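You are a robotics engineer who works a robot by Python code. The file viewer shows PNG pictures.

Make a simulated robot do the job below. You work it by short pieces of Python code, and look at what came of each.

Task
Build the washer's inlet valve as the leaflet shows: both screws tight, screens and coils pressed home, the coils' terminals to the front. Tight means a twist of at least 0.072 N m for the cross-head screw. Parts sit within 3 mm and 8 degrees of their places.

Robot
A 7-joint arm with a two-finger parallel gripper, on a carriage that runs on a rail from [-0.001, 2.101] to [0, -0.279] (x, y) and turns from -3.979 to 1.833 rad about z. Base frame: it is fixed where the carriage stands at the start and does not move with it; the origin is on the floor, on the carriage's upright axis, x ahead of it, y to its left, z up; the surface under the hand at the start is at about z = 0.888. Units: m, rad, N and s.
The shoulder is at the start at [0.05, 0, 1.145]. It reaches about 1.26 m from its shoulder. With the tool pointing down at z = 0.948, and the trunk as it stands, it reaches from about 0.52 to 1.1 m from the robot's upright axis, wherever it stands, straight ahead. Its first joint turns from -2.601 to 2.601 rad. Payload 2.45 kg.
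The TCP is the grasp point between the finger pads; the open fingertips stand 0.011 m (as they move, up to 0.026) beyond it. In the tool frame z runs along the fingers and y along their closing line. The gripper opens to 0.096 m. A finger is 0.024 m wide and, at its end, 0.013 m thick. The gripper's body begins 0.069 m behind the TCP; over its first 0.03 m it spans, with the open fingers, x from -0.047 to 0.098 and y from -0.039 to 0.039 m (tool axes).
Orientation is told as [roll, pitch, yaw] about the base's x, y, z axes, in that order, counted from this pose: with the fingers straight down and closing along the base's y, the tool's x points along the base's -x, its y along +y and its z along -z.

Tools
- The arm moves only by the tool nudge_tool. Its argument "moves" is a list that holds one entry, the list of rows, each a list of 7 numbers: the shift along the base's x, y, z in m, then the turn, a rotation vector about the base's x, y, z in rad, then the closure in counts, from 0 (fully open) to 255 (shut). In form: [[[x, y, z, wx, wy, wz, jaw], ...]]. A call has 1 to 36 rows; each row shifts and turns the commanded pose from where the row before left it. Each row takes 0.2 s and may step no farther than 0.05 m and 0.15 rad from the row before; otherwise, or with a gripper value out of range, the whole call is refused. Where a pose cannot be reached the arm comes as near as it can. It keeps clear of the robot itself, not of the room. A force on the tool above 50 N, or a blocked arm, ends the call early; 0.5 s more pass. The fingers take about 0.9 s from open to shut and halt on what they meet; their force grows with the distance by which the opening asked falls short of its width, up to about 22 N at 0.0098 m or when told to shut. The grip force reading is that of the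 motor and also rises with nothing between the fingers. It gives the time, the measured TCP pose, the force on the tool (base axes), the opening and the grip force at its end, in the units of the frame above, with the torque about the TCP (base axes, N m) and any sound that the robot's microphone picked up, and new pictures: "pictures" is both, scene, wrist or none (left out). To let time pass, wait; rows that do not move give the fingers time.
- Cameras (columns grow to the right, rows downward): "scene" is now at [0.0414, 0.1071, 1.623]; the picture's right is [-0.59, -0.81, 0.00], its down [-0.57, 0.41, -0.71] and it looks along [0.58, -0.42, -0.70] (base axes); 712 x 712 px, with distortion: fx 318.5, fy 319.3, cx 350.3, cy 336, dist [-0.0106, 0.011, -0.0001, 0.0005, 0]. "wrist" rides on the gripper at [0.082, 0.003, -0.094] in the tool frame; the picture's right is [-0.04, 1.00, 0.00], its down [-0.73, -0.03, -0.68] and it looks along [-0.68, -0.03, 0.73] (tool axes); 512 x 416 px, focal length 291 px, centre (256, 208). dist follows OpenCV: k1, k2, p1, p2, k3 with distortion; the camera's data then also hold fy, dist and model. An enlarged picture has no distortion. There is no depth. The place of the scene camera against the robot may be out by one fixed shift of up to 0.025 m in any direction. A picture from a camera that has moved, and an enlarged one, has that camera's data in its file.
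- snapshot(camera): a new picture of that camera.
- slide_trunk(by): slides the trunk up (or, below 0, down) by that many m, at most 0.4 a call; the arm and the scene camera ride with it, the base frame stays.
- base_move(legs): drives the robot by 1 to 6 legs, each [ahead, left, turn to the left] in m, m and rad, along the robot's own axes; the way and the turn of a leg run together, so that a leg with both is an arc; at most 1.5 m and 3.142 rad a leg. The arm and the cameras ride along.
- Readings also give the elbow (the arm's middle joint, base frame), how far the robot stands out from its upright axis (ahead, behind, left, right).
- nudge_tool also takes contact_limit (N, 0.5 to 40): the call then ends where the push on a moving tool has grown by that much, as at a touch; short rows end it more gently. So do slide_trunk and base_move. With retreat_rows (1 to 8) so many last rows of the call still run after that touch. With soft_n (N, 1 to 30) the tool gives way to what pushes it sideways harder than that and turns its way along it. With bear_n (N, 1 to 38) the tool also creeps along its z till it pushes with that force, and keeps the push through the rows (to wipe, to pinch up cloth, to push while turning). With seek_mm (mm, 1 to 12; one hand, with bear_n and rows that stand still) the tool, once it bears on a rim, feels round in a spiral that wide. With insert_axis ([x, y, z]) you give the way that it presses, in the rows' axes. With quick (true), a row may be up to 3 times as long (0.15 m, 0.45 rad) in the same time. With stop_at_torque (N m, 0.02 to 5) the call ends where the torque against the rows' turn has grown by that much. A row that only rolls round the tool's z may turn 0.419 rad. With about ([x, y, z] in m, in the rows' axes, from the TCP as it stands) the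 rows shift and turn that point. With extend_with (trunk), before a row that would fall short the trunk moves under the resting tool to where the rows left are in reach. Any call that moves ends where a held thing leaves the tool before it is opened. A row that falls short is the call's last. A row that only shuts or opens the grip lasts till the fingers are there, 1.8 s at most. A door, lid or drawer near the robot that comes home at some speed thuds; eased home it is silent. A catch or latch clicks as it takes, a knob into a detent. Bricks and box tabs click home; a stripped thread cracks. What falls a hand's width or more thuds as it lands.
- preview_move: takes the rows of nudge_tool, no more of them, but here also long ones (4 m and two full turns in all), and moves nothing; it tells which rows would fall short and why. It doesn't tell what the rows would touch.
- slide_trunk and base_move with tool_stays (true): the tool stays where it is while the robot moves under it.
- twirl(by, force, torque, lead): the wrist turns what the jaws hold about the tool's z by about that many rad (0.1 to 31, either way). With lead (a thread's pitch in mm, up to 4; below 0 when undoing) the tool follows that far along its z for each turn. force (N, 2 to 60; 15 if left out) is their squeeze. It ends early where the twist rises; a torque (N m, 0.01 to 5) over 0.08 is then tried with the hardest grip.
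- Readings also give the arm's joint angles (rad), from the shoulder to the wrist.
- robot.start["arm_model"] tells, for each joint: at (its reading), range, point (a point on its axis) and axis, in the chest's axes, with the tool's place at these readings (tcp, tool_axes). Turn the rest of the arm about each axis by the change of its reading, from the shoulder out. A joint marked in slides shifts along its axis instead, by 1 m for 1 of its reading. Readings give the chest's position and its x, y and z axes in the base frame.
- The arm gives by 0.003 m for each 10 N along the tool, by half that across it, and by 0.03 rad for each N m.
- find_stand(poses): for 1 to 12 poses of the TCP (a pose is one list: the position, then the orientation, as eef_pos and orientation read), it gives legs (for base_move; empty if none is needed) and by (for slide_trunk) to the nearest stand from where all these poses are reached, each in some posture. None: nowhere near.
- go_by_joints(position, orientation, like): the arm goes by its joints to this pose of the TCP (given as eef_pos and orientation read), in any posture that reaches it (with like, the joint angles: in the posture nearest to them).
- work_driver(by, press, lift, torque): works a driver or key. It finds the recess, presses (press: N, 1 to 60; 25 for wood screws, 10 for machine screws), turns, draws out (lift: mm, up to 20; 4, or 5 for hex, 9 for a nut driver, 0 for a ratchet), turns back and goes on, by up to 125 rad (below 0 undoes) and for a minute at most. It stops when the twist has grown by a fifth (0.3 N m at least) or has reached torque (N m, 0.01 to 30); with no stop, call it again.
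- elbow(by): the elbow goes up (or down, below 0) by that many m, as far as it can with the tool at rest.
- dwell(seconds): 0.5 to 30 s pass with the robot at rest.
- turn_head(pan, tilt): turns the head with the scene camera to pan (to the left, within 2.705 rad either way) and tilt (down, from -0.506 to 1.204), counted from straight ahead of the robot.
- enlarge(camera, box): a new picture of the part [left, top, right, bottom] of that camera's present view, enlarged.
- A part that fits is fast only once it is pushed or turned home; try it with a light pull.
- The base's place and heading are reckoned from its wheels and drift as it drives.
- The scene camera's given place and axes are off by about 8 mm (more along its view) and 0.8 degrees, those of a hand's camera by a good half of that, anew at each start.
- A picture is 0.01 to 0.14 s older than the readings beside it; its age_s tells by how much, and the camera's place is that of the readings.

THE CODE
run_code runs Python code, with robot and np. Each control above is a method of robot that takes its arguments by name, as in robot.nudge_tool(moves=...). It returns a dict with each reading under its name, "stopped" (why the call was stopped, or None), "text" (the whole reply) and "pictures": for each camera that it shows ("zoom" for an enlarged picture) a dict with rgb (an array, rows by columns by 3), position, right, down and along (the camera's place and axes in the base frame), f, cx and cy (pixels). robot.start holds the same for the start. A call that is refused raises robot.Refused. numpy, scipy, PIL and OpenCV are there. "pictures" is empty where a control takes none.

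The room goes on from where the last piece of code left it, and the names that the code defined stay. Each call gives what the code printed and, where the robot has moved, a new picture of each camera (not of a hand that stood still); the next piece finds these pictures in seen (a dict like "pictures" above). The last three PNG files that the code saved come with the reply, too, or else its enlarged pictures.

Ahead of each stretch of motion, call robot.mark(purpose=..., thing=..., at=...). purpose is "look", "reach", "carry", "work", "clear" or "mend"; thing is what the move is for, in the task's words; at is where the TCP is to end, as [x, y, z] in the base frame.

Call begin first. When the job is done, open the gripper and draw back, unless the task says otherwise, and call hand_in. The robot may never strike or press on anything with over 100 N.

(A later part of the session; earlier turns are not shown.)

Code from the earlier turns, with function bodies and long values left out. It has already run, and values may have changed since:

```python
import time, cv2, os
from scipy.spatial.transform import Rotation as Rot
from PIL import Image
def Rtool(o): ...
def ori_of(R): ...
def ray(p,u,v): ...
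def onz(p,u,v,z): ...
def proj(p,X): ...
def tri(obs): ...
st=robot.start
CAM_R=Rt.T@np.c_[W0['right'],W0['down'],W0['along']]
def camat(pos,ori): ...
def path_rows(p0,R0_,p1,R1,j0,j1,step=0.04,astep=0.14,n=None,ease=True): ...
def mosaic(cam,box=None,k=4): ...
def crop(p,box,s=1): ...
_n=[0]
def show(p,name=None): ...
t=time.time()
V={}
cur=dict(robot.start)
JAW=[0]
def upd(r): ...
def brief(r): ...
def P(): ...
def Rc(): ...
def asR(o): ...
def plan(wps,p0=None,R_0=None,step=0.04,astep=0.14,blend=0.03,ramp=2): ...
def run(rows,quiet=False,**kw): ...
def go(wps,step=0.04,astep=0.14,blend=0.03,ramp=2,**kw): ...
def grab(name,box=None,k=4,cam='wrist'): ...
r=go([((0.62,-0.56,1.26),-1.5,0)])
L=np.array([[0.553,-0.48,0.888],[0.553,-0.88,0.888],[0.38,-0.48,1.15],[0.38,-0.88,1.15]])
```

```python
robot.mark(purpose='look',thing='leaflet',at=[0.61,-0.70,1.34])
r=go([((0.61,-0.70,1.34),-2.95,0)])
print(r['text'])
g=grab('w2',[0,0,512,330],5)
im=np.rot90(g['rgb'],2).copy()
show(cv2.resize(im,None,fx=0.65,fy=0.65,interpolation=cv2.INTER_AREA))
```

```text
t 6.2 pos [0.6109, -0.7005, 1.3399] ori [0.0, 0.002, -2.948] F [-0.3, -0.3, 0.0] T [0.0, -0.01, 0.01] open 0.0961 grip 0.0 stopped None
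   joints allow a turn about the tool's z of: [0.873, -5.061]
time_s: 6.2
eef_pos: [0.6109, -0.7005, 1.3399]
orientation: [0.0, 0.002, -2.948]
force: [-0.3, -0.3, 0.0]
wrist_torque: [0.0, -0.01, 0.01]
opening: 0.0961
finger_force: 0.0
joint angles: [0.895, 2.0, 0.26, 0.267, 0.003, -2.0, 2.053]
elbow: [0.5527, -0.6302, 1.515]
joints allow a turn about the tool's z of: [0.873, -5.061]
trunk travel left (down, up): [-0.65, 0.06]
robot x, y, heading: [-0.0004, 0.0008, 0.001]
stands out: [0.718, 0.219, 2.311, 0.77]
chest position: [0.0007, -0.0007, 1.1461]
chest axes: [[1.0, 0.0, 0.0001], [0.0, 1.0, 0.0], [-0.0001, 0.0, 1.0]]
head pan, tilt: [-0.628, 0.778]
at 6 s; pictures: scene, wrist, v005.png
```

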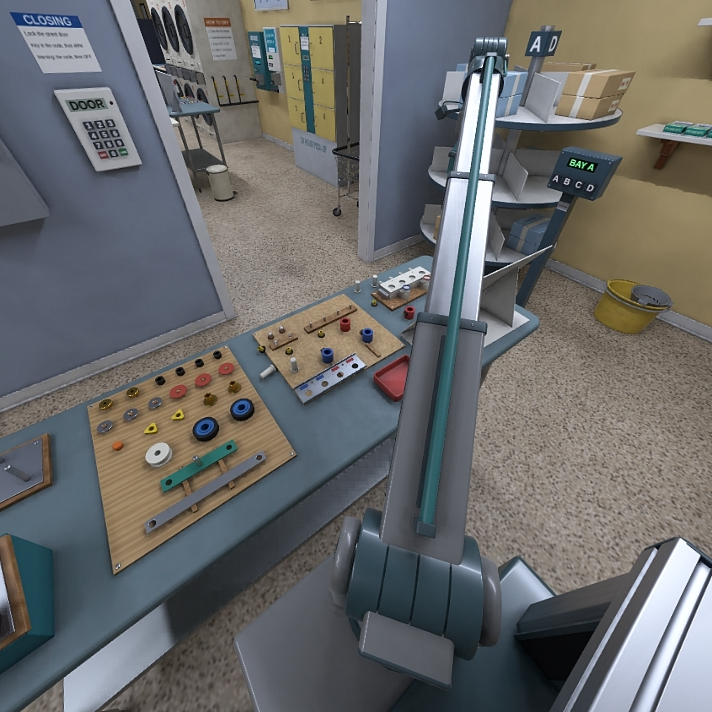

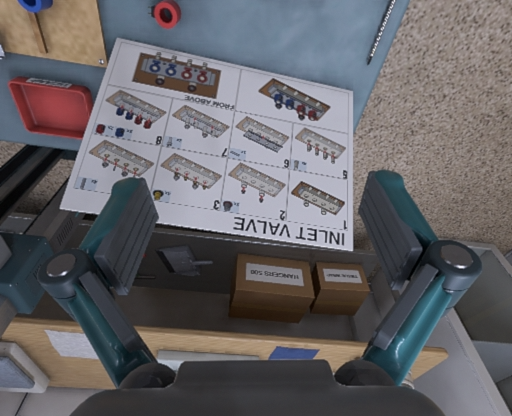

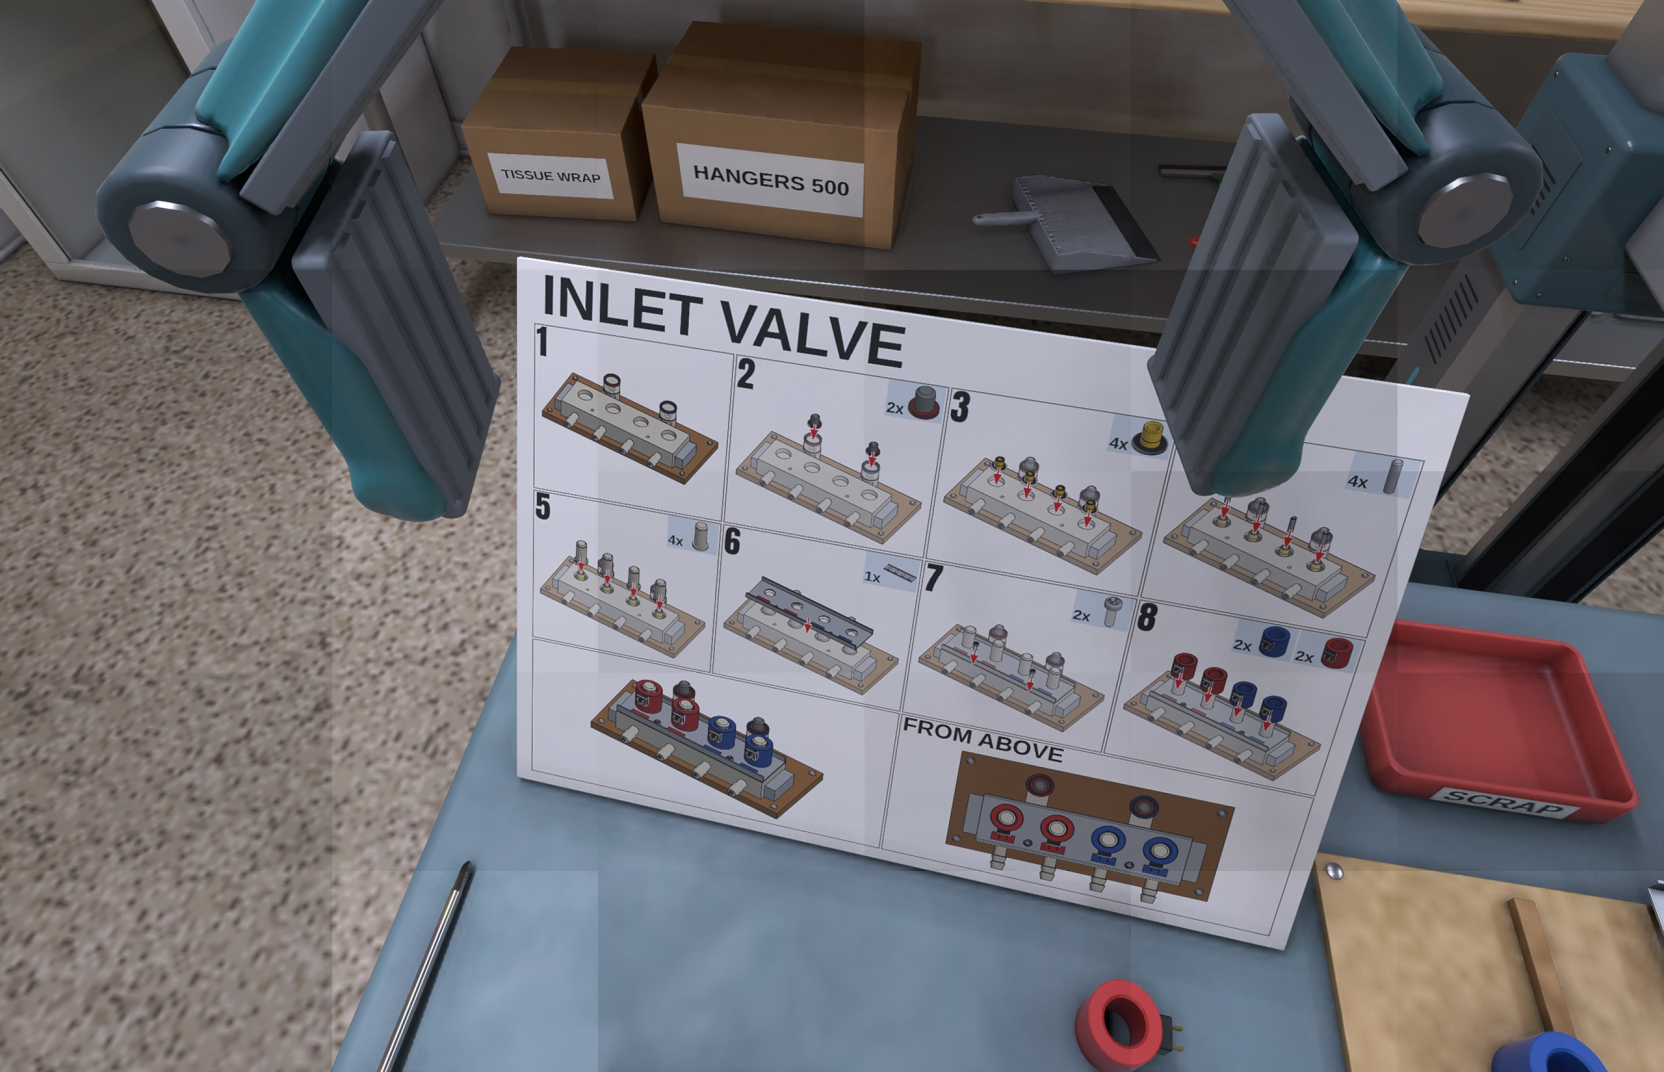

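```python
g=grab('w2h',[55,30,360,255],6)
def rot2orig(u,v): # coordinates in the shown (rotated, 0.65) picture -> w2 mosaic
    return 2559-u/0.65,1649-v/0.65
cs=[rot2orig(*c) for c in [(517,257),(1469,394),(1284,949),(517,777)]]
def conv(p,q,u,v): return ((u-p['cx'])/p['f']*q['f']+q['cx'],(v-p['cy'])/p['f']*q['f']+q['cy'])
cs2=[conv(V['w2'],g,*c) for c in cs]
H=cv2.getPerspectiveTransform(np.float32(cs2),np.float32([[0,0],[2400,0],[2400,1800],[0,1800]]))
LF=cv2.warpPerspective(g['rgb'],H,(2400,1800),flags=cv2.INTER_CUBIC)
show(LF[130:1250,0:1250]);show(LF[130:1250,1150:2400]);show(LF[1200:1800,100:2300])
grab('s2',[330,240,450,340],6,cam='scene')
```

```text
at 6 s; pictures: v006.png, v007.png
```

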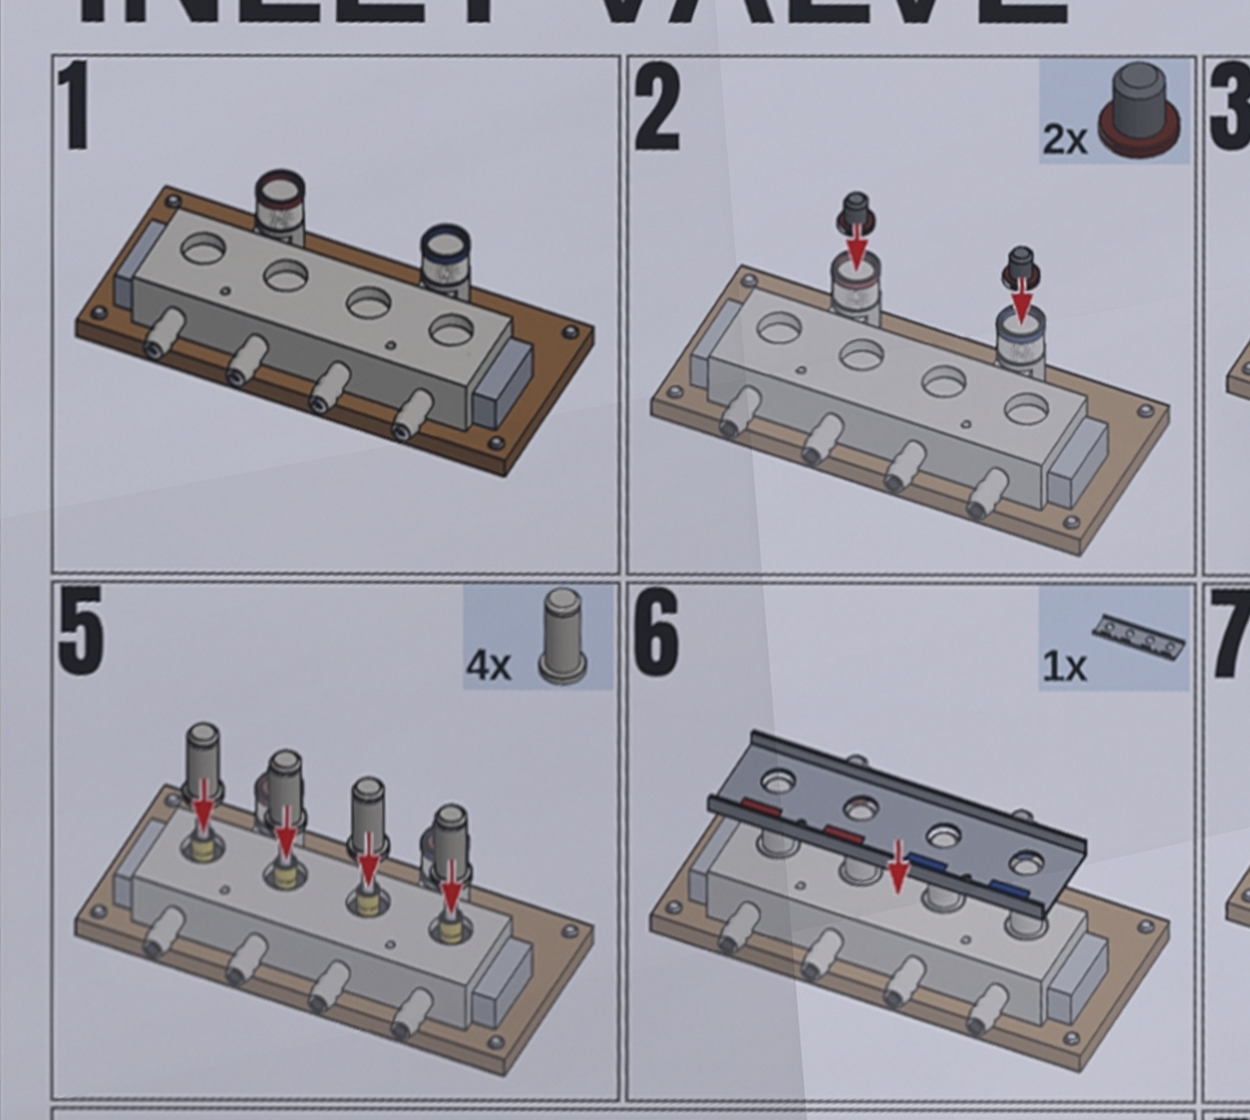

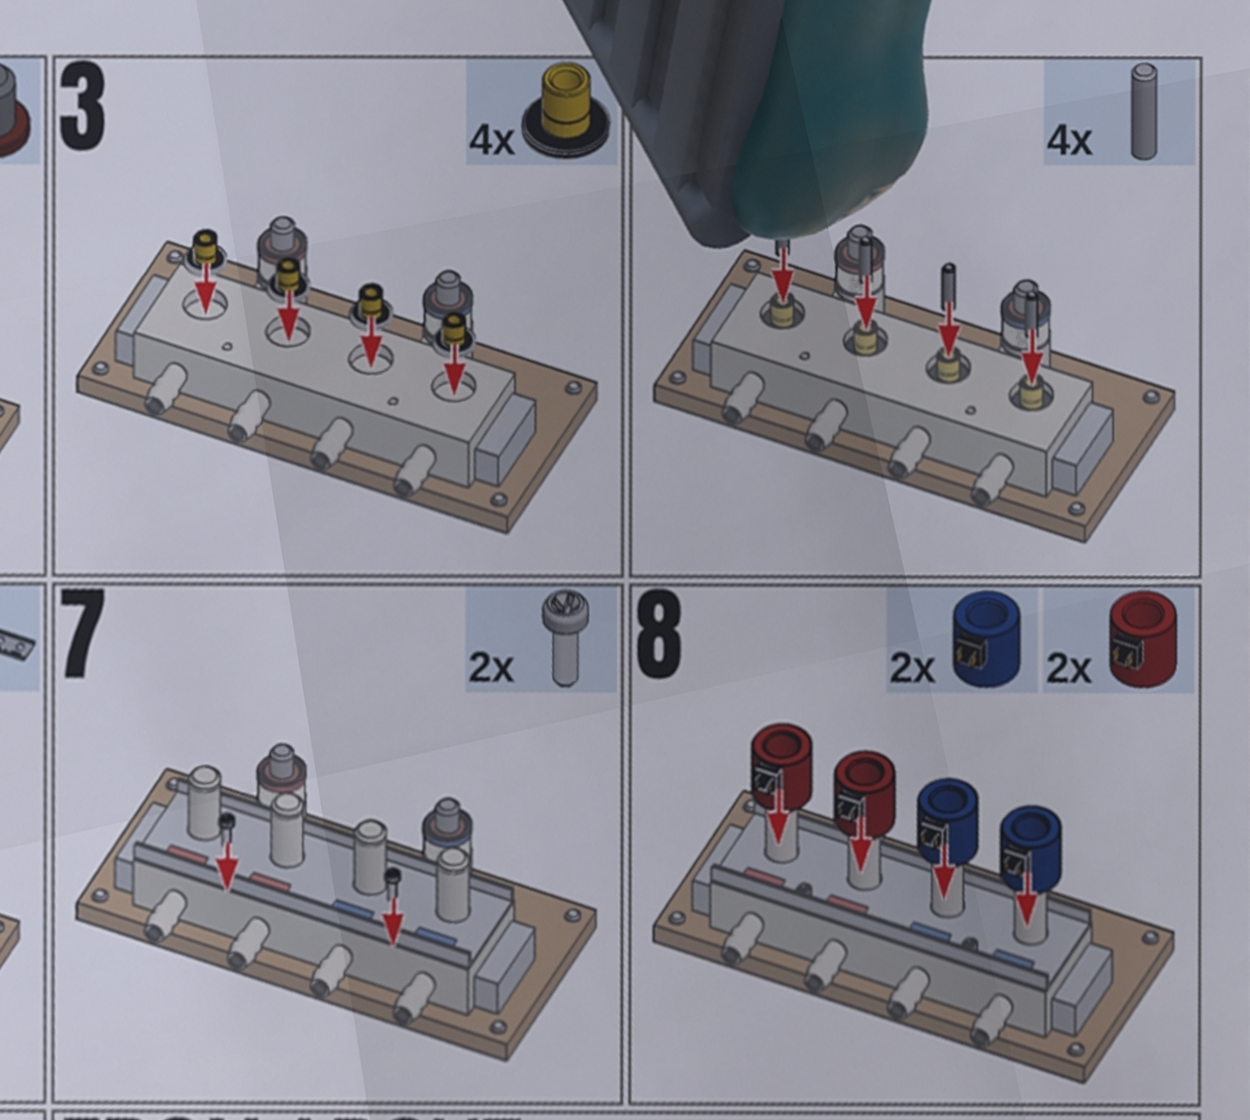

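```python
show(LF[1200:1800,100:2300].copy());show(V['w1h']);show(V['s2'])
```

```text
at 6 s; pictures: v010.png, v011.png
```

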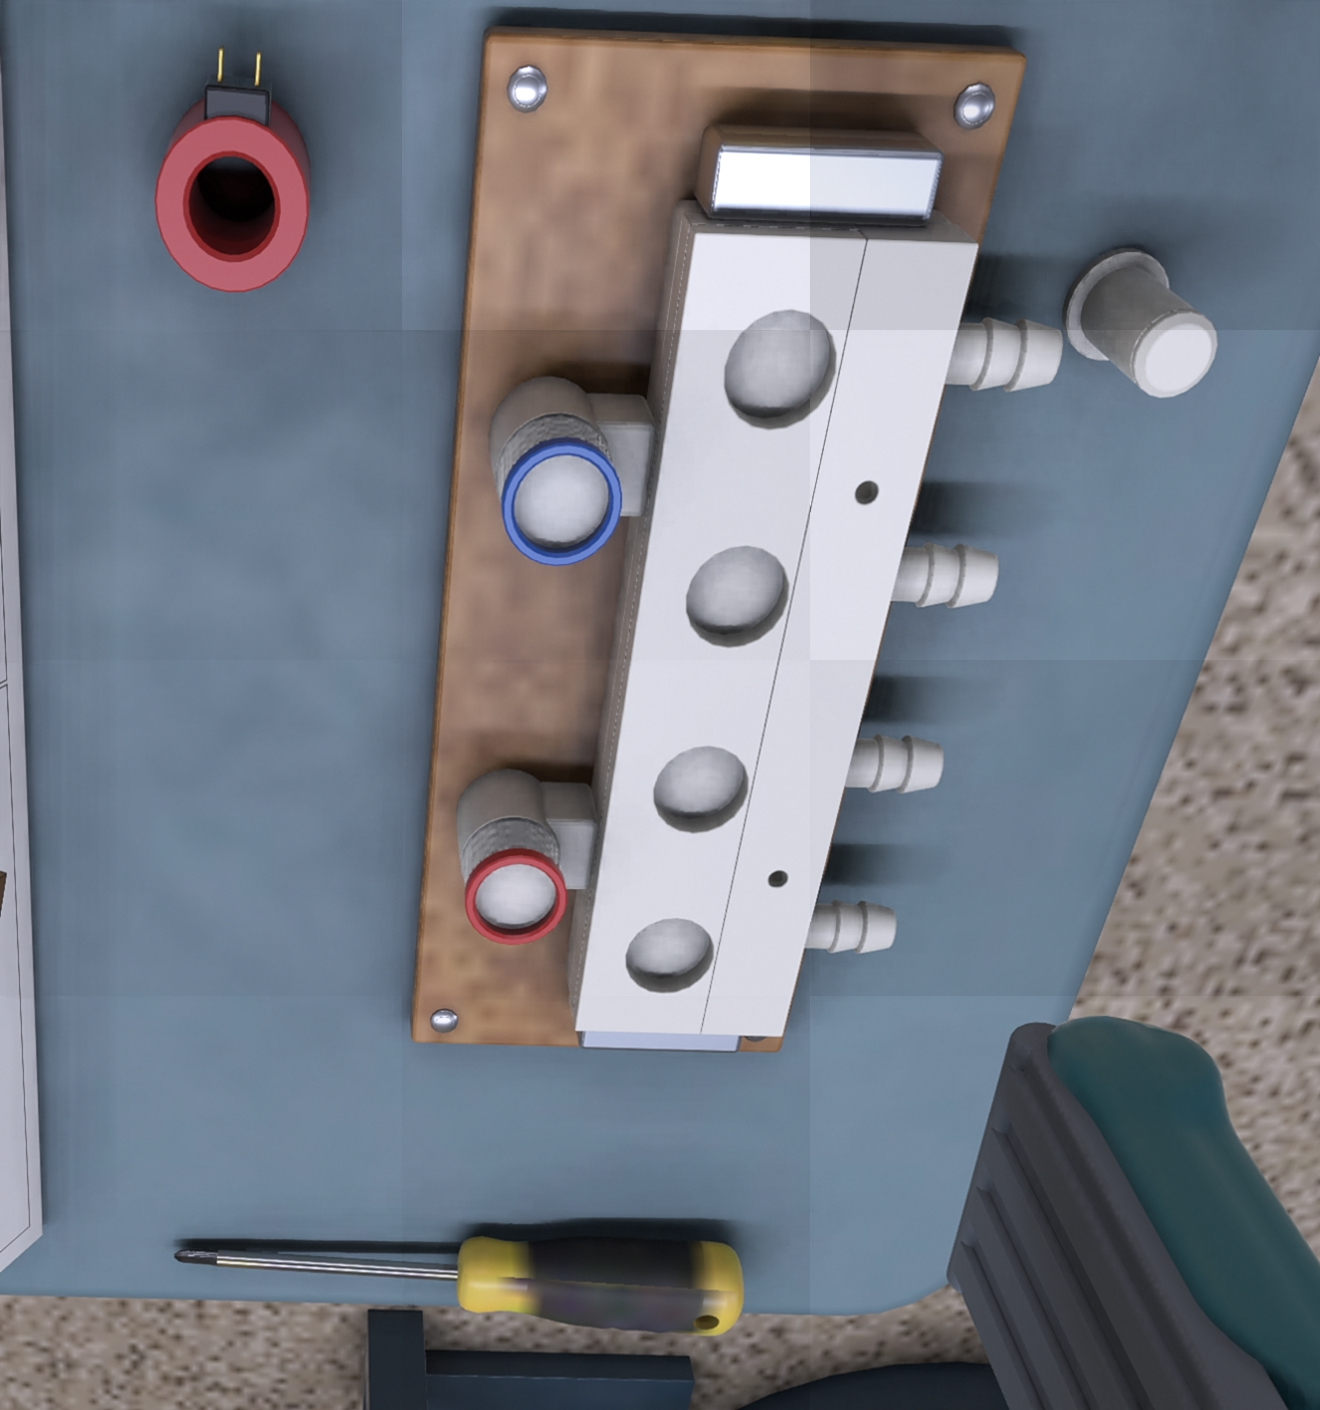

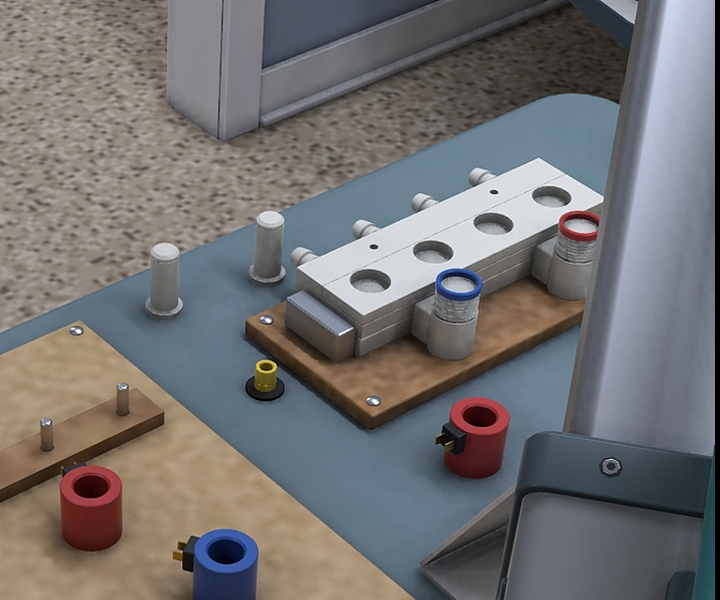

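```python
show(LF[1200:1800,100:1200].copy());show(LF[1200:1800,1200:2300].copy())
```

```text
at 6 s; pictures: v012.png, v013.png
```

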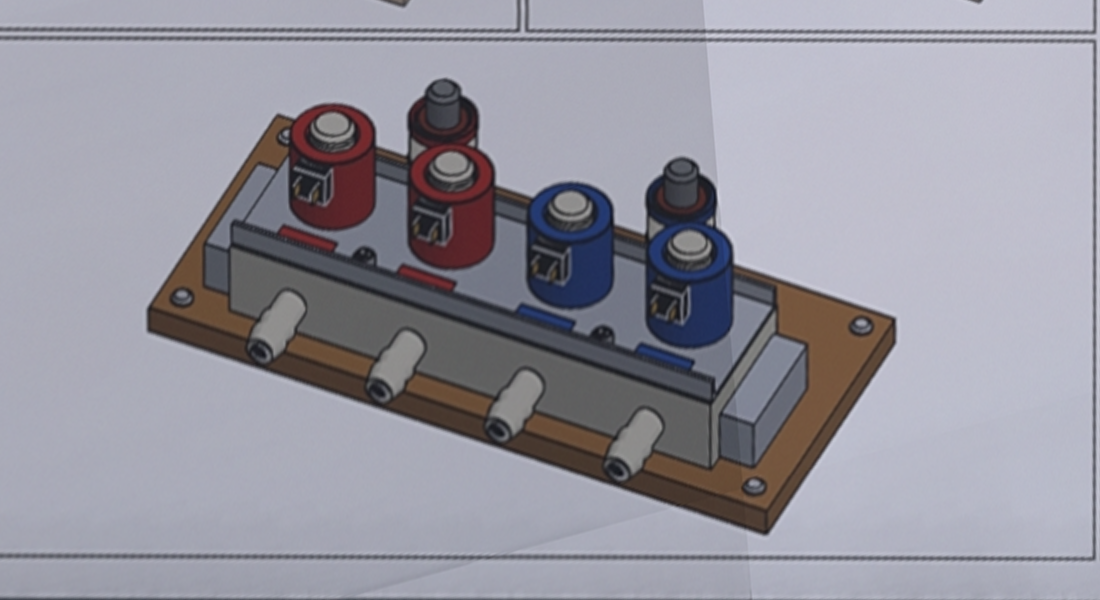

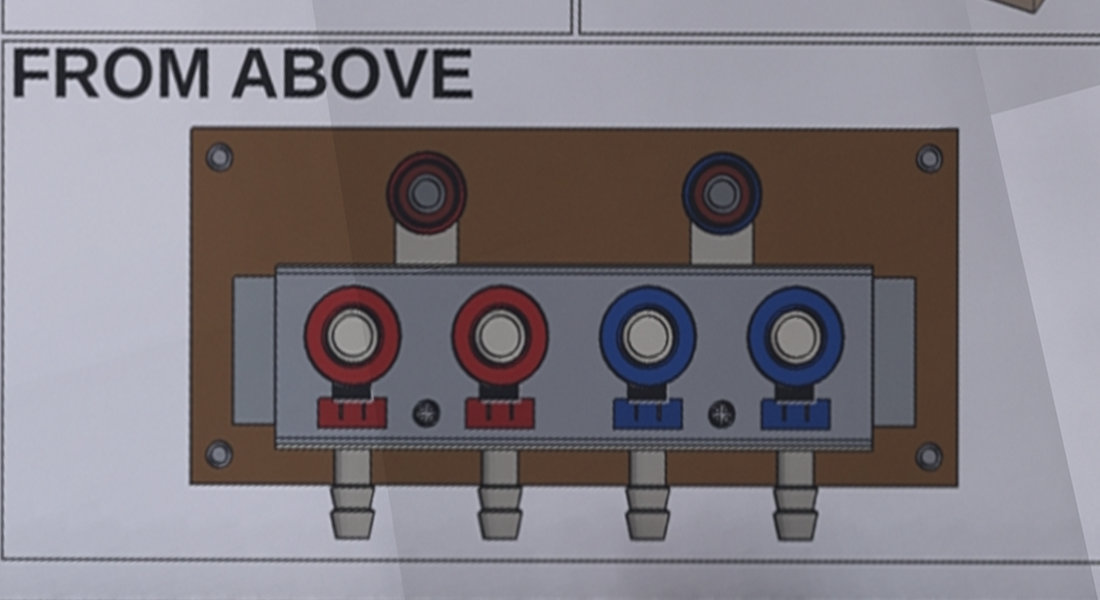

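```python
pk={'bsA':{'w0':(64,618),'w1h':(443,1020)},
'bsB':{'w0':(853,589),'w1h':(527,88),'s2':(374,401)},
'bsC':{'w0':(919,856),'w1h':(974,105),'s2':(266,320)},
'cA':{'w0':(135,769),'w1h':(576,1030)},
'cB':{'w0':(796,748),'w1h':(694,233),'s2':(362,315)},
'cC':{'w0':(841,908),'w1h':(977,243),'s2':(297,266)},
'cD':{'w0':(235,926),'w1h':(783,1036),'s2':(541,158)},
'h1':{'w0':(370,893),'w1h':(778,878),'s2':(494,192)},
'h2':{'w1h':(866,492),'s2':(374,246)},
's1':{'w0':(255,830),'w1h':(669,955),'s2':(551,196)},
's2':{'w0':(412,825),'w1h':(700,789),'s2':(492,223)},
's3':{'w0':(571,821),'w1h':(737,596),'s2':(432,251)},
's4':{'w0':(731,815),'w1h':(780,369),'s2':(370,281)},
'iR':{'w0':(234,718),'w1h':(515,896)},
'iB':{'w0':(582,706),'w1h':(562,502),'s2':(458,283)},
'coilR1':{'w0':(704,398),'w1h':(232,203),'s2':(479,413)},
'tubeA':{'w0':(819,1018),'w1h':(1175,354),'s2':(270,217)}}
for n,d in pk.items():
    o=[(V[k],*d[k]) for k in d if k[0]=='w']
    s=''
    if len(o)>1: X,e=tri(o); s=f'{X} {np.round(e[0]*2000,1)}'
    if 's2' in d: X2,e=tri([(V[k],*d[k]) for k in d]); s+=f'  all {X2} {np.round(np.array(e)*1000,1)}'
    print(n,s)
for k in ['w0','w1h','w2']:
    p=V[k];R=Rtool(p['tcp'][1]);print(R.T@(p['position']-p['tcp'][0]),(R.T@np.c_[p['right'],p['down'],p['along']]).ravel())
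```

```text
bsA [ 0.6615 -0.7905  0.9033] 7.9
bsB [ 0.6624 -0.5454  0.9013] 8.4  all [ 0.6671 -0.5446  0.8931] [0.8 8.2 7.5]
bsC [ 0.7597 -0.5451  0.904 ] 8.4  all [ 0.7697 -0.5457  0.8894] [1.5 9.  8.1]
cA [ 0.6978 -0.7718  0.933 ] 7.9
cB [ 0.6976 -0.5648  0.9337] 9.0  all [ 0.7033 -0.5641  0.926 ] [0.6 9.  8.4]
cC [ 0.7571 -0.5647  0.9362] 8.2  all [ 0.7661 -0.5653  0.9246] [1.  8.8 8.2]
cD [ 0.7577 -0.7707  0.9355] 7.3  all [ 0.7611 -0.7697  0.9321] [0.3 7.4 7.5]
h1 [ 0.7457 -0.7186  0.9356] 7.3  all [ 0.7503 -0.7181  0.9307] [0.5 8.  8.5]
h2   all [ 0.7528 -0.6173  0.9263] [8.4 8.4]
s1 [ 0.7203 -0.7444  0.9348] 7.4  all [ 0.7229 -0.7414  0.9336] [1.  7.8 8.3]
s2 [ 0.7203 -0.6933  0.9349] 7.4  all [ 0.7243 -0.6918  0.9312] [0.8 8.2 8.9]
s3 [ 0.7205 -0.6421  0.9351] 7.7  all [ 0.7259 -0.6418  0.9287] [0.3 8.3 8.6]
s4 [ 0.721  -0.5914  0.9338] 8.0  all [ 0.7272 -0.5913  0.9257] [0.4 8.4 8.2]
iR [ 0.6735 -0.7192  0.9475] 7.4
iB [ 0.6742 -0.6174  0.9461] 7.7  all [ 0.6777 -0.6155  0.9434] [0.7 7.9 8.1]
coilR1 [ 0.5988 -0.5657  0.9202] 7.8  all [ 0.6014 -0.5633  0.919 ] [1.1 7.5 7.3]
tubeA [ 0.808  -0.5858  0.9332] 7.9  all [ 0.8183 -0.5867  0.9227] [0.3 8.8 8.7]
[ 0.0811  0.0032 -0.0933] [-0.0413 -0.7346 -0.6773  0.9992 -0.0306 -0.0276 -0.0006 -0.678   0.7352]
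[ 0.0819  0.0049 -0.093 ] [-0.0403 -0.7335 -0.6786  0.9992 -0.0289 -0.0282  0.0011 -0.6791  0.734 ]
[ 0.0823  0.0033 -0.0937] [-0.0412 -0.7338 -0.6781  0.9991 -0.0296 -0.0287  0.001  -0.6787  0.7343]
at 6 s; pictures: none, as the robot has not moved
```

```python
from scipy.optimize import least_squares
def gray(im): return cv2.cvtColor(im,cv2.COLOR_RGB2GRAY).astype(np.float32)
def plane_img(p,O,ex,ey,w,h,res):
    # picture of the plane O+ex*i*res+ey*j*res
    K=np.array([[p['f'],0,p['cx']],[0,p['f'],p['cy']],[0,0,1]]);Rm=np.array([p['right'],p['down'],p['along']])
    H=K@Rm@np.c_[np.array(ex)*res,np.array(ey)*res,np.array(O)-p['position']]
    return cv2.warpPerspective(p['rgb'],H,(w,h),flags=cv2.INTER_CUBIC|cv2.WARP_INVERSE_MAP),H
def Hm(H,pts):
    q=np.c_[np.atleast_2d(pts),np.ones(len(np.atleast_2d(pts)))]@H.T;return q[:,:2]/q[:,2:]
# leaflet plane from its corners in w2 (bottom on the table)
c=[rot2orig(*c) for c in [(517,257),(1469,394),(1284,949),(517,777)]]
B0=onz(V['w2'],*c[3],0.888);B1=onz(V['w2'],*c[2],0.888);print(B0,B1,np.linalg.norm(B1-B0))
ex=(B1-B0)/np.linalg.norm(B1-B0)
def top(B,uv):
    o,d=ray(V['w2'],*uv);t=((B-o)@ex)/(d@ex);return o+t*d
T0=top(B0,c[0]);T1=top(B1,c[1]);print(T0,T1)
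ey=(B0-T0+B1-T1)/2;ey/=np.linalg.norm(ey)
ia,Ha=plane_img(V['w2h'],T0,ex,ey,1400,1050,0.0003);ib,Hb=plane_img(V['w1'],T0,ex,ey,1400,1050,0.0003)
sift=cv2.SIFT_create(4000)
def match(ia,ib,maxd=80):
    ka,da=sift.detectAndCompute(cv2.cvtColor(ia,cv2.COLOR_RGB2GRAY),None);kb,db=sift.detectAndCompute(cv2.cvtColor(ib,cv2.COLOR_RGB2GRAY),None)
    m=[a for a,b in cv2.BFMatcher().knnMatch(da,db,k=2) if a.distance<0.8*b.distance]
    A=np.array([ka[x.queryIdx].pt for x in m]);B=np.array([kb[x.trainIdx].pt for x in m])
    ok=np.linalg.norm(A-B,axis=1)<maxd;A,B=A[ok],B[ok]
    Hh,inl=cv2.findHomography(A,B,cv2.RANSAC,1.5);inl=inl.ravel()>0
    return A[inl],B[inl]
A,B=match(ia,ib,120);print(len(A),(B-A).mean(0))
M_leaf=('w2h','w1',Hm(Ha,A),Hm(Hb,B))
show(np.vstack([ia,ib])[::2,::2].copy())
show(crop(V['w2'],[400,0,1100,500],2))
show(crop(V['w1'],[500,0,1300,720],2))
```

```text
[ 0.5157 -0.8963  0.888 ] [ 0.5391 -0.4772  0.888 ] 0.41968984916041224
[ 0.3672 -0.8879  1.1488] [ 0.3919 -0.469   1.149 ]
388 [-28.5541  30.7752]
at 6 s; pictures: v014.png, v015.png, v016.png
```

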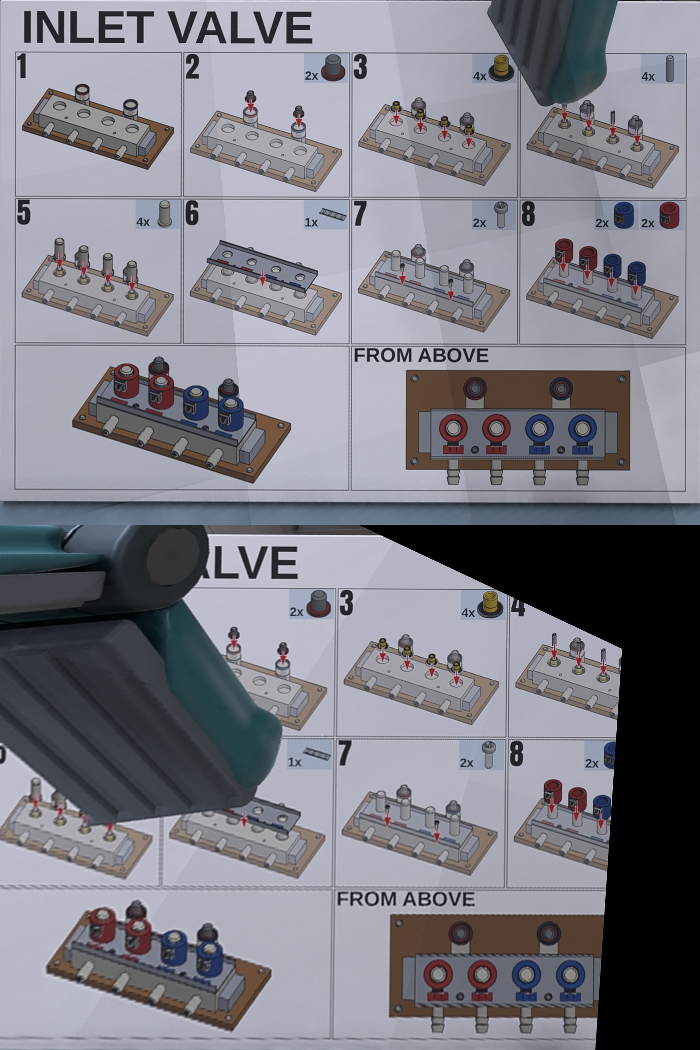

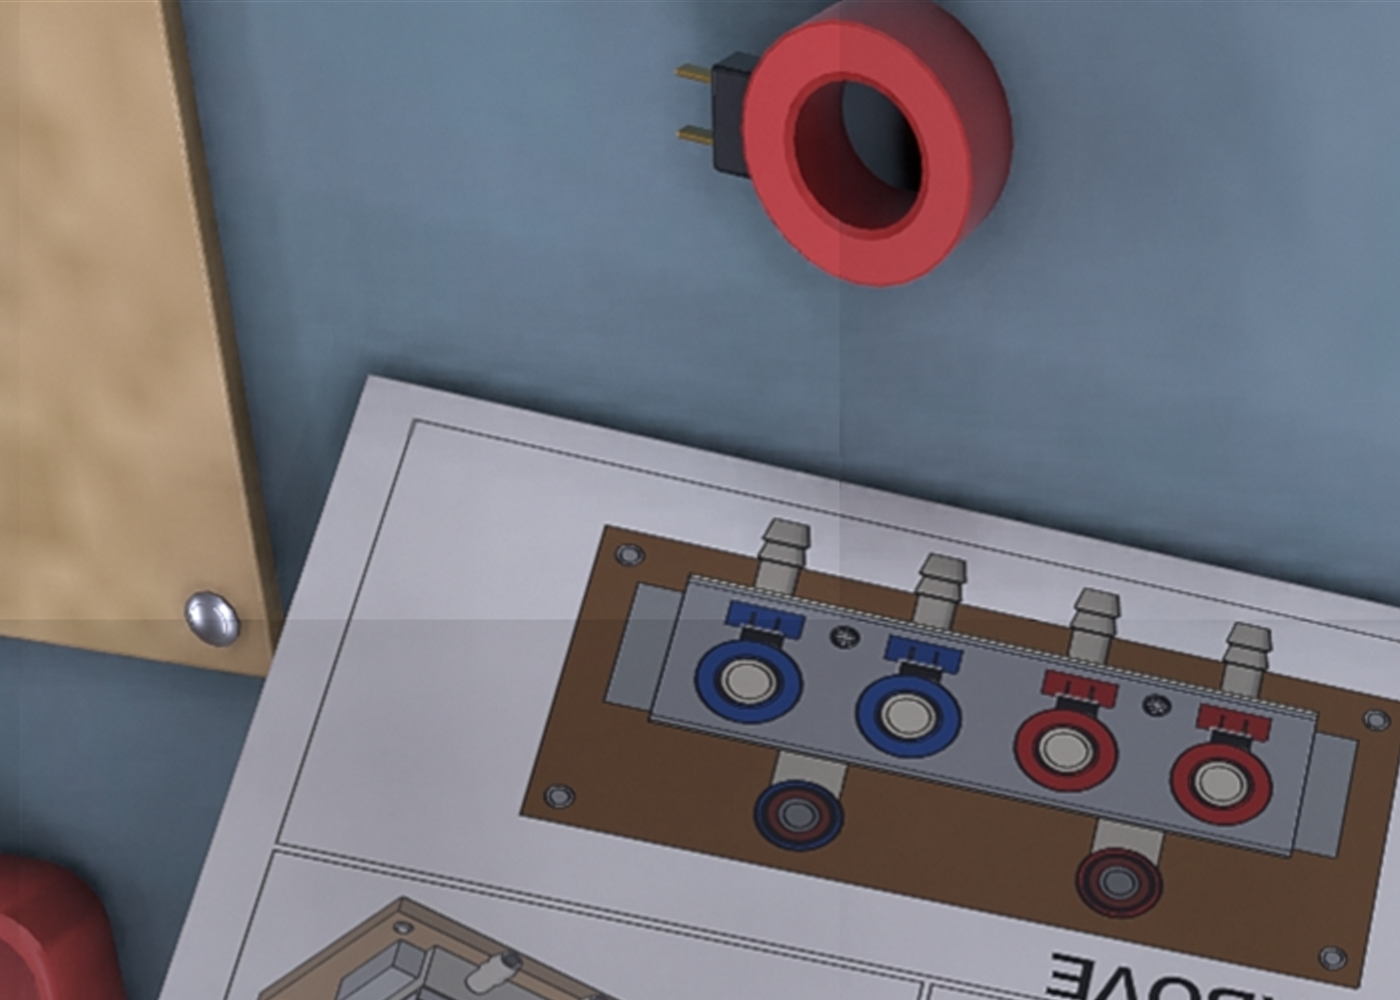

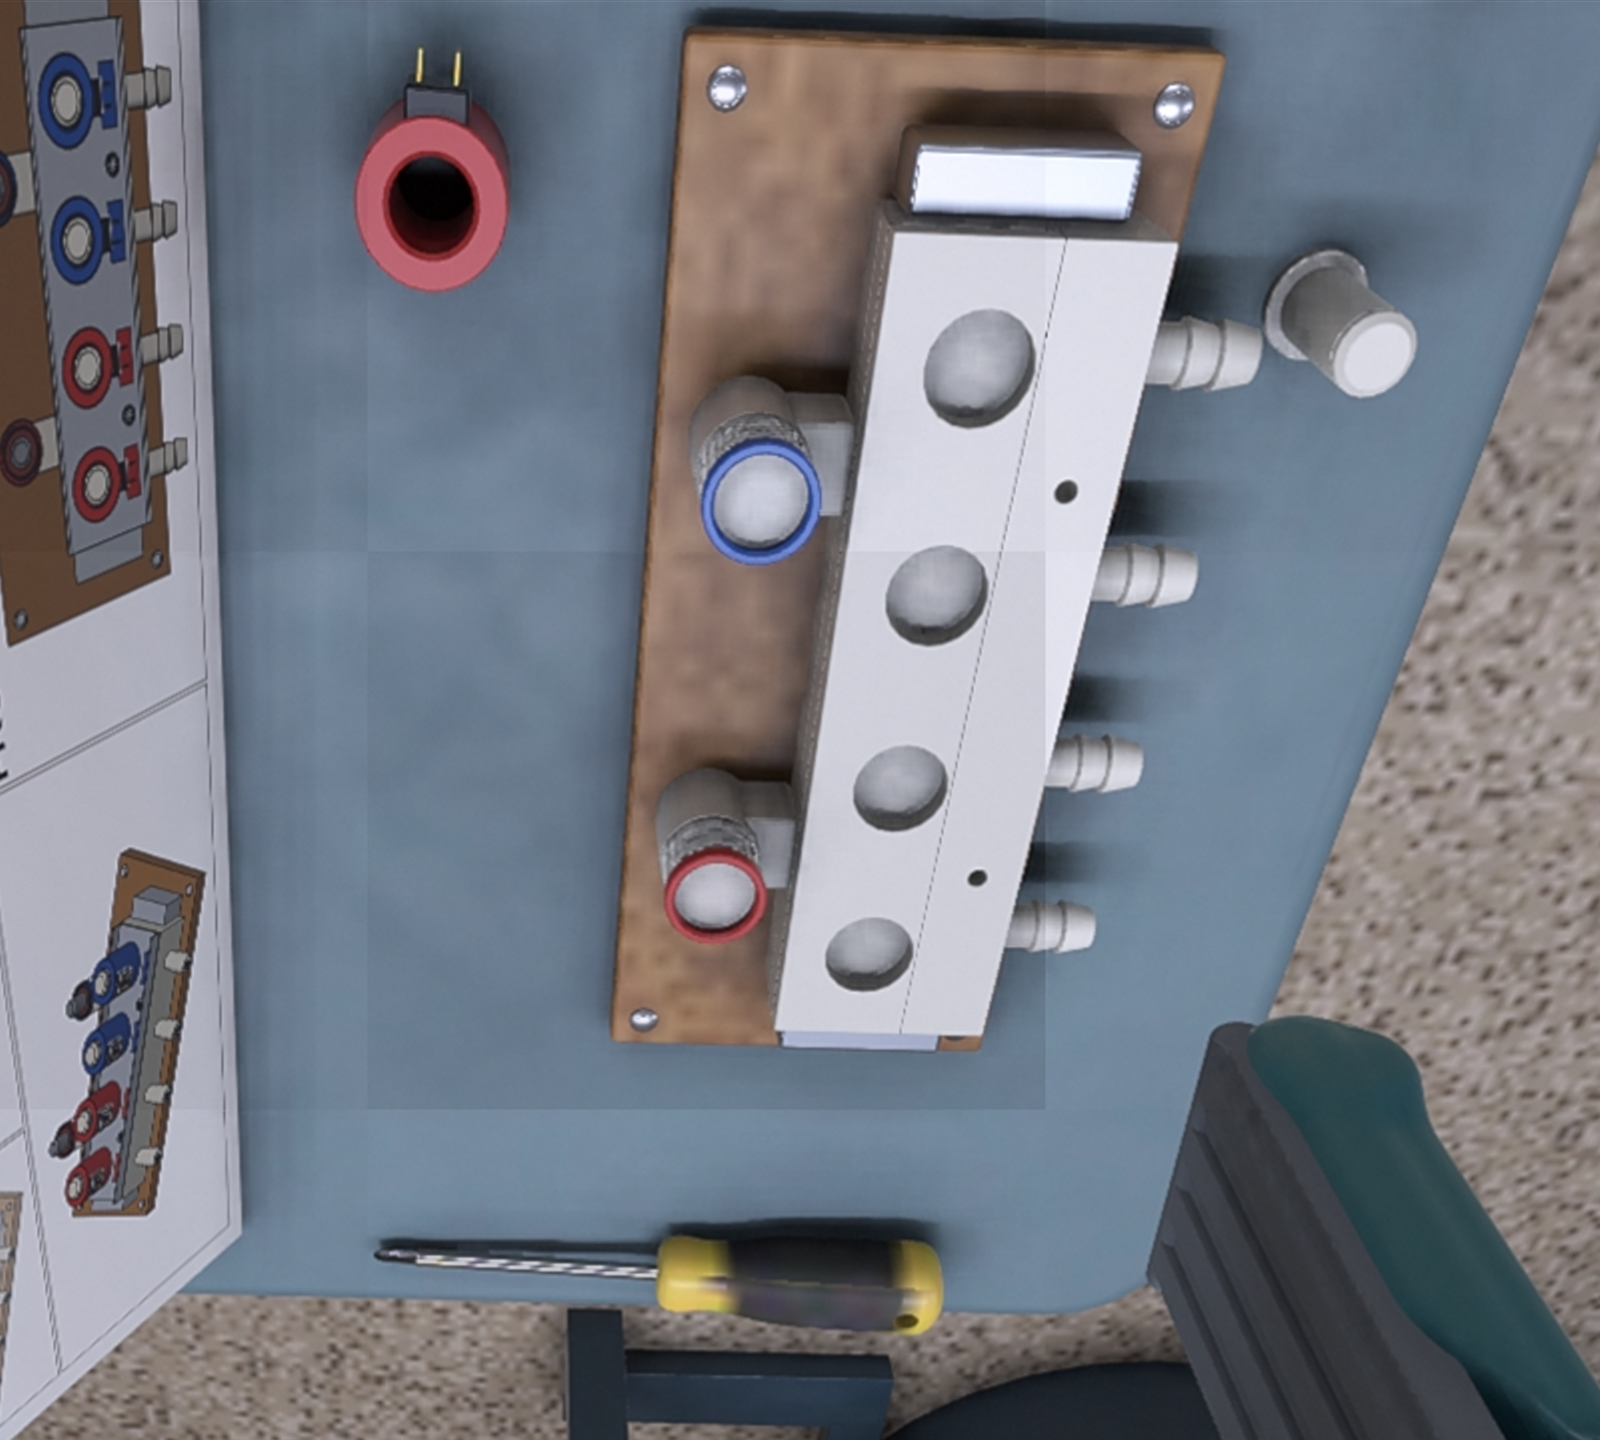

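```python
from scipy.sparse import lil_matrix
w2c=lambda u,v:(400+u/2,v/2); w1c=lambda u,v:(500+u/2,v/2)
pk['coilR1']['w2']=w2c(858,153)
pk['lfc']={'w0':(1013,153),'w2':w2c(369,375)}
for n,a,b,c_ in [('d1',(640,97),(845,637),(112,162)),('d2',(421,93),(1157,705),(128,414)),('d3',(287,102),(1377,720),(156,559)),('d4',(670,74),(748,681),(66,101)),('d5',(558,72),(908,715),(77,239)),('d6',(445,70),(1066,749),(88,366)),('d7',(333,67),(1221,783),(97,483))]:
    pk[n]={'w0':a,'w2':w2c(*b),'w1':w1c(*c_)}
pk['d8']={'w0':(800,111),'w2':w2c(629,554)}
pk['lfc2']={'w1':w1c(240,1232),'w2':rot2orig(517,777)}
idx=np.random.RandomState(0).choice(len(M_leaf[2]),50,replace=False)
for i in idx: pk[f'lf{i}']={'w2h':tuple(M_leaf[2][i]),'w1':tuple(M_leaf[3][i])}
CAL=np.zeros(6)   # shift (camera axes) and turn (camera axes)
def cor(p,cal=None,dv=None):
    cal=CAL if cal is None else cal
    M=np.c_[p['right'],p['down'],p['along']];u,_,vt=np.linalg.svd(M);M=u@vt
    q=dict(p);pos=np.array(p['position'])+M@cal[:3];M=M@Rot.from_rotvec(cal[3:]).as_matrix()
    if dv is not None: pos=pos+dv[:3];M=Rot.from_rotvec(dv[3:]).as_matrix()@M
    q.update(position=pos,right=M[:,0],down=M[:,1],along=M[:,2]);return q
def key(k): return k.rstrip('h') if k[0]=='w' else k
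def BA(pk,groups={},sp=0.0002,sr=0.0003,spx=1.2,extra=None,verbose=True):
    names=[n for n in pk if sum(k[0]=='w' for k in pk[n])>1]
    views=sorted({key(k) for n in names for k in pk[n] if k[0]=='w'})
    X0=np.array([tri([(cor(V[k]),*uv) for k,uv in pk[n].items() if k[0]=='w'])[0] for n in names])
    obs={}
    for i,n in enumerate(names):
        for k,uv in pk[n].items():
            if k[0]=='w': obs.setdefault(k,[]).append((i,*uv))
    obs={k:np.array(v) for k,v in obs.items()}
    nv=len(views)
    def res(x):
        cal=x[:6]*1e-3;dv=x[6:6+6*nv].reshape(nv,6)*1e-3;X=x[6+6*nv:].reshape(-1,3)*1e-3
        out=[cal[:3]/0.006,cal[3:]/0.01,(dv[:,:3]/sp).ravel(),(dv[:,3:]/sr).ravel()]
        for k,o in obs.items():
            out.append(((np.atleast_2d(proj(cor(V[k],cal,dv[views.index(key(k))]),X[o[:,0].astype(int)]))-o[:,1:])/spx).ravel())
        for g in groups.values():
            z=X[[names.index(n) for n in g if n in names],2];out.append((z-z.mean())/0.0001)
        if extra: out.append(extra(cal,dict(zip(names,X))))
        return np.concatenate(out)
    s=least_squares(res,np.r_[CAL,np.zeros(6*nv),X0.ravel()]*1e3,loss='soft_l1')
    cov=np.linalg.inv(s.jac.T@s.jac);x=s.x*1e-3
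    if verbose:
        print('cal mm,mrad',x[:6]*1e3,'sd',np.sqrt(np.diag(cov)[:6]),'rms',np.sqrt(np.mean(s.fun**2)))
        for v,d in zip(views,x[6:6+6*nv].reshape(nv,6)): print(v,(d*1e3).round(2))
    return x[:6],dict(zip(names,x[6+6*nv:].reshape(-1,3))),dict(zip(views,x[6:6+6*nv].reshape(nv,6)))
GR={'top':['cA','cB','cC','cD','h1','h2','s1','s2','s3','s4'],'bs':['bsA','bsB','bsC'],'in':['iR','iB']}
cal,X,DV=BA(pk,GR)
print('tool frame shift',CAM_R@cal[:3],'turn',CAM_R@cal[3:])
for n in X:
    if n[:2]!='lf' or n[:3]=='lfc': print(n,X[n])
```

```text
cal mm,mrad [-0.1732 -2.7946 -1.9972  7.6477 -0.1854 -0.4417] sd [0.8615 4.6063 4.9381 2.1225 2.5395 3.0112] rms 0.28833350673437197
w0 [ 0.04  0.07 -0.01  0.03 -0.01  0.14]
w1 [-0.15 -0.03  0.35 -0.1   0.09 -0.23]
w2 [ 0.08 -0.04 -0.28 -0.04 -0.12  0.06]
tool frame shift [ 0.0034 -0.      0.0004] turn [ 0.0001  0.0077 -0.0002]
bsA [ 0.6599 -0.7937  0.8927]
bsB [ 0.6606 -0.5437  0.8927]
bsC [ 0.7606 -0.5438  0.8927]
cA [ 0.6966 -0.7737  0.9243]
cB [ 0.6968 -0.5641  0.9243]
cC [ 0.7585 -0.5643  0.9243]
cD [ 0.7586 -0.7743  0.9243]
h1 [ 0.7465 -0.7213  0.9243]
s1 [ 0.7202 -0.7472  0.9243]
s2 [ 0.7203 -0.6952  0.9243]
s3 [ 0.7207 -0.643   0.9243]
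s4 [ 0.7207 -0.5908  0.9243]
iR [ 0.6724 -0.7214  0.9375]
iB [ 0.6729 -0.6172  0.9375]
coilR1 [ 0.596  -0.5641  0.9125]
tubeA [ 0.8102 -0.5855  0.9222]
lfc [ 0.547  -0.4759  0.8859]
d1 [ 0.5267 -0.5582  0.913 ]
d2 [ 0.5238 -0.6098  0.9132]
d3 [ 0.5251 -0.6462  0.9071]
d4 [ 0.5209 -0.5453  0.9248]
d5 [ 0.5195 -0.5709  0.9245]
d6 [ 0.5181 -0.5967  0.9243]
d7 [ 0.5165 -0.6223  0.9239]
d8 [ 0.5321 -0.5225  0.9072]
lfc2 [ 0.5231 -0.8949  0.8855]
at 6 s; pictures: none, as the robot has not moved
```

```python
CAL=cal.copy()
CAM_T=np.array([0.082,0.003,-0.094])
Ms=[];Ts=[]
for k in ['w0','w1','w2']:
    p=V[k];R=Rtool(p['tcp'][1]);Ms.append(R.T@np.c_[p['right'],p['down'],p['along']]);Ts.append(R.T@(p['position']-p['tcp'][0]))
CAM_R=Rot.from_matrix(np.array(Ms)).mean().as_matrix();print(np.mean(Ts,0))
def intool(p):
    q=dict(p);q.update(position=CAM_T,right=CAM_R[:,0],down=CAM_R[:,1],along=CAM_R[:,2]);return cor(q)
def grid(im,O,res,every=0.005,lab=2,flipx=1,flipy=1):
    im=im.copy();h,w=im.shape[:2]
    for ax,n,fl in((0,w,flipx),(1,h,flipy)):
        a,b=sorted([O[ax],O[ax]+fl*n*res])
        for k in range(int(np.ceil(a/every)),int(np.floor(b/every))+1):
            q=int(round((k*every-O[ax])/res*fl));ov=im.copy()
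            cv2.line(ov,(q,0) if ax==0 else (0,q),(q,h) if ax==0 else (w,q),(0,255,0),1);im=cv2.addWeighted(ov,.35,im,.65,0)
            if k%lab==0: cv2.putText(im,f'{k*every*1000:.0f}',(q+2,12) if ax==0 else (2,q-2),0,0.45,(255,255,0),1)
    return im
q=intool(V['w2']);ims=[]
for y in (-0.048,0.048):
    im,_=plane_img(q,[-0.025,y,-0.04],[1,0,0],[0,0,1],625,800,0.00008);ims.append(grid(im,(-0.025,-0.04),0.00008))
show(np.hstack(ims))
```

```text
[ 0.0818  0.0038 -0.0933]
at 6 s; pictures: v017.png
```

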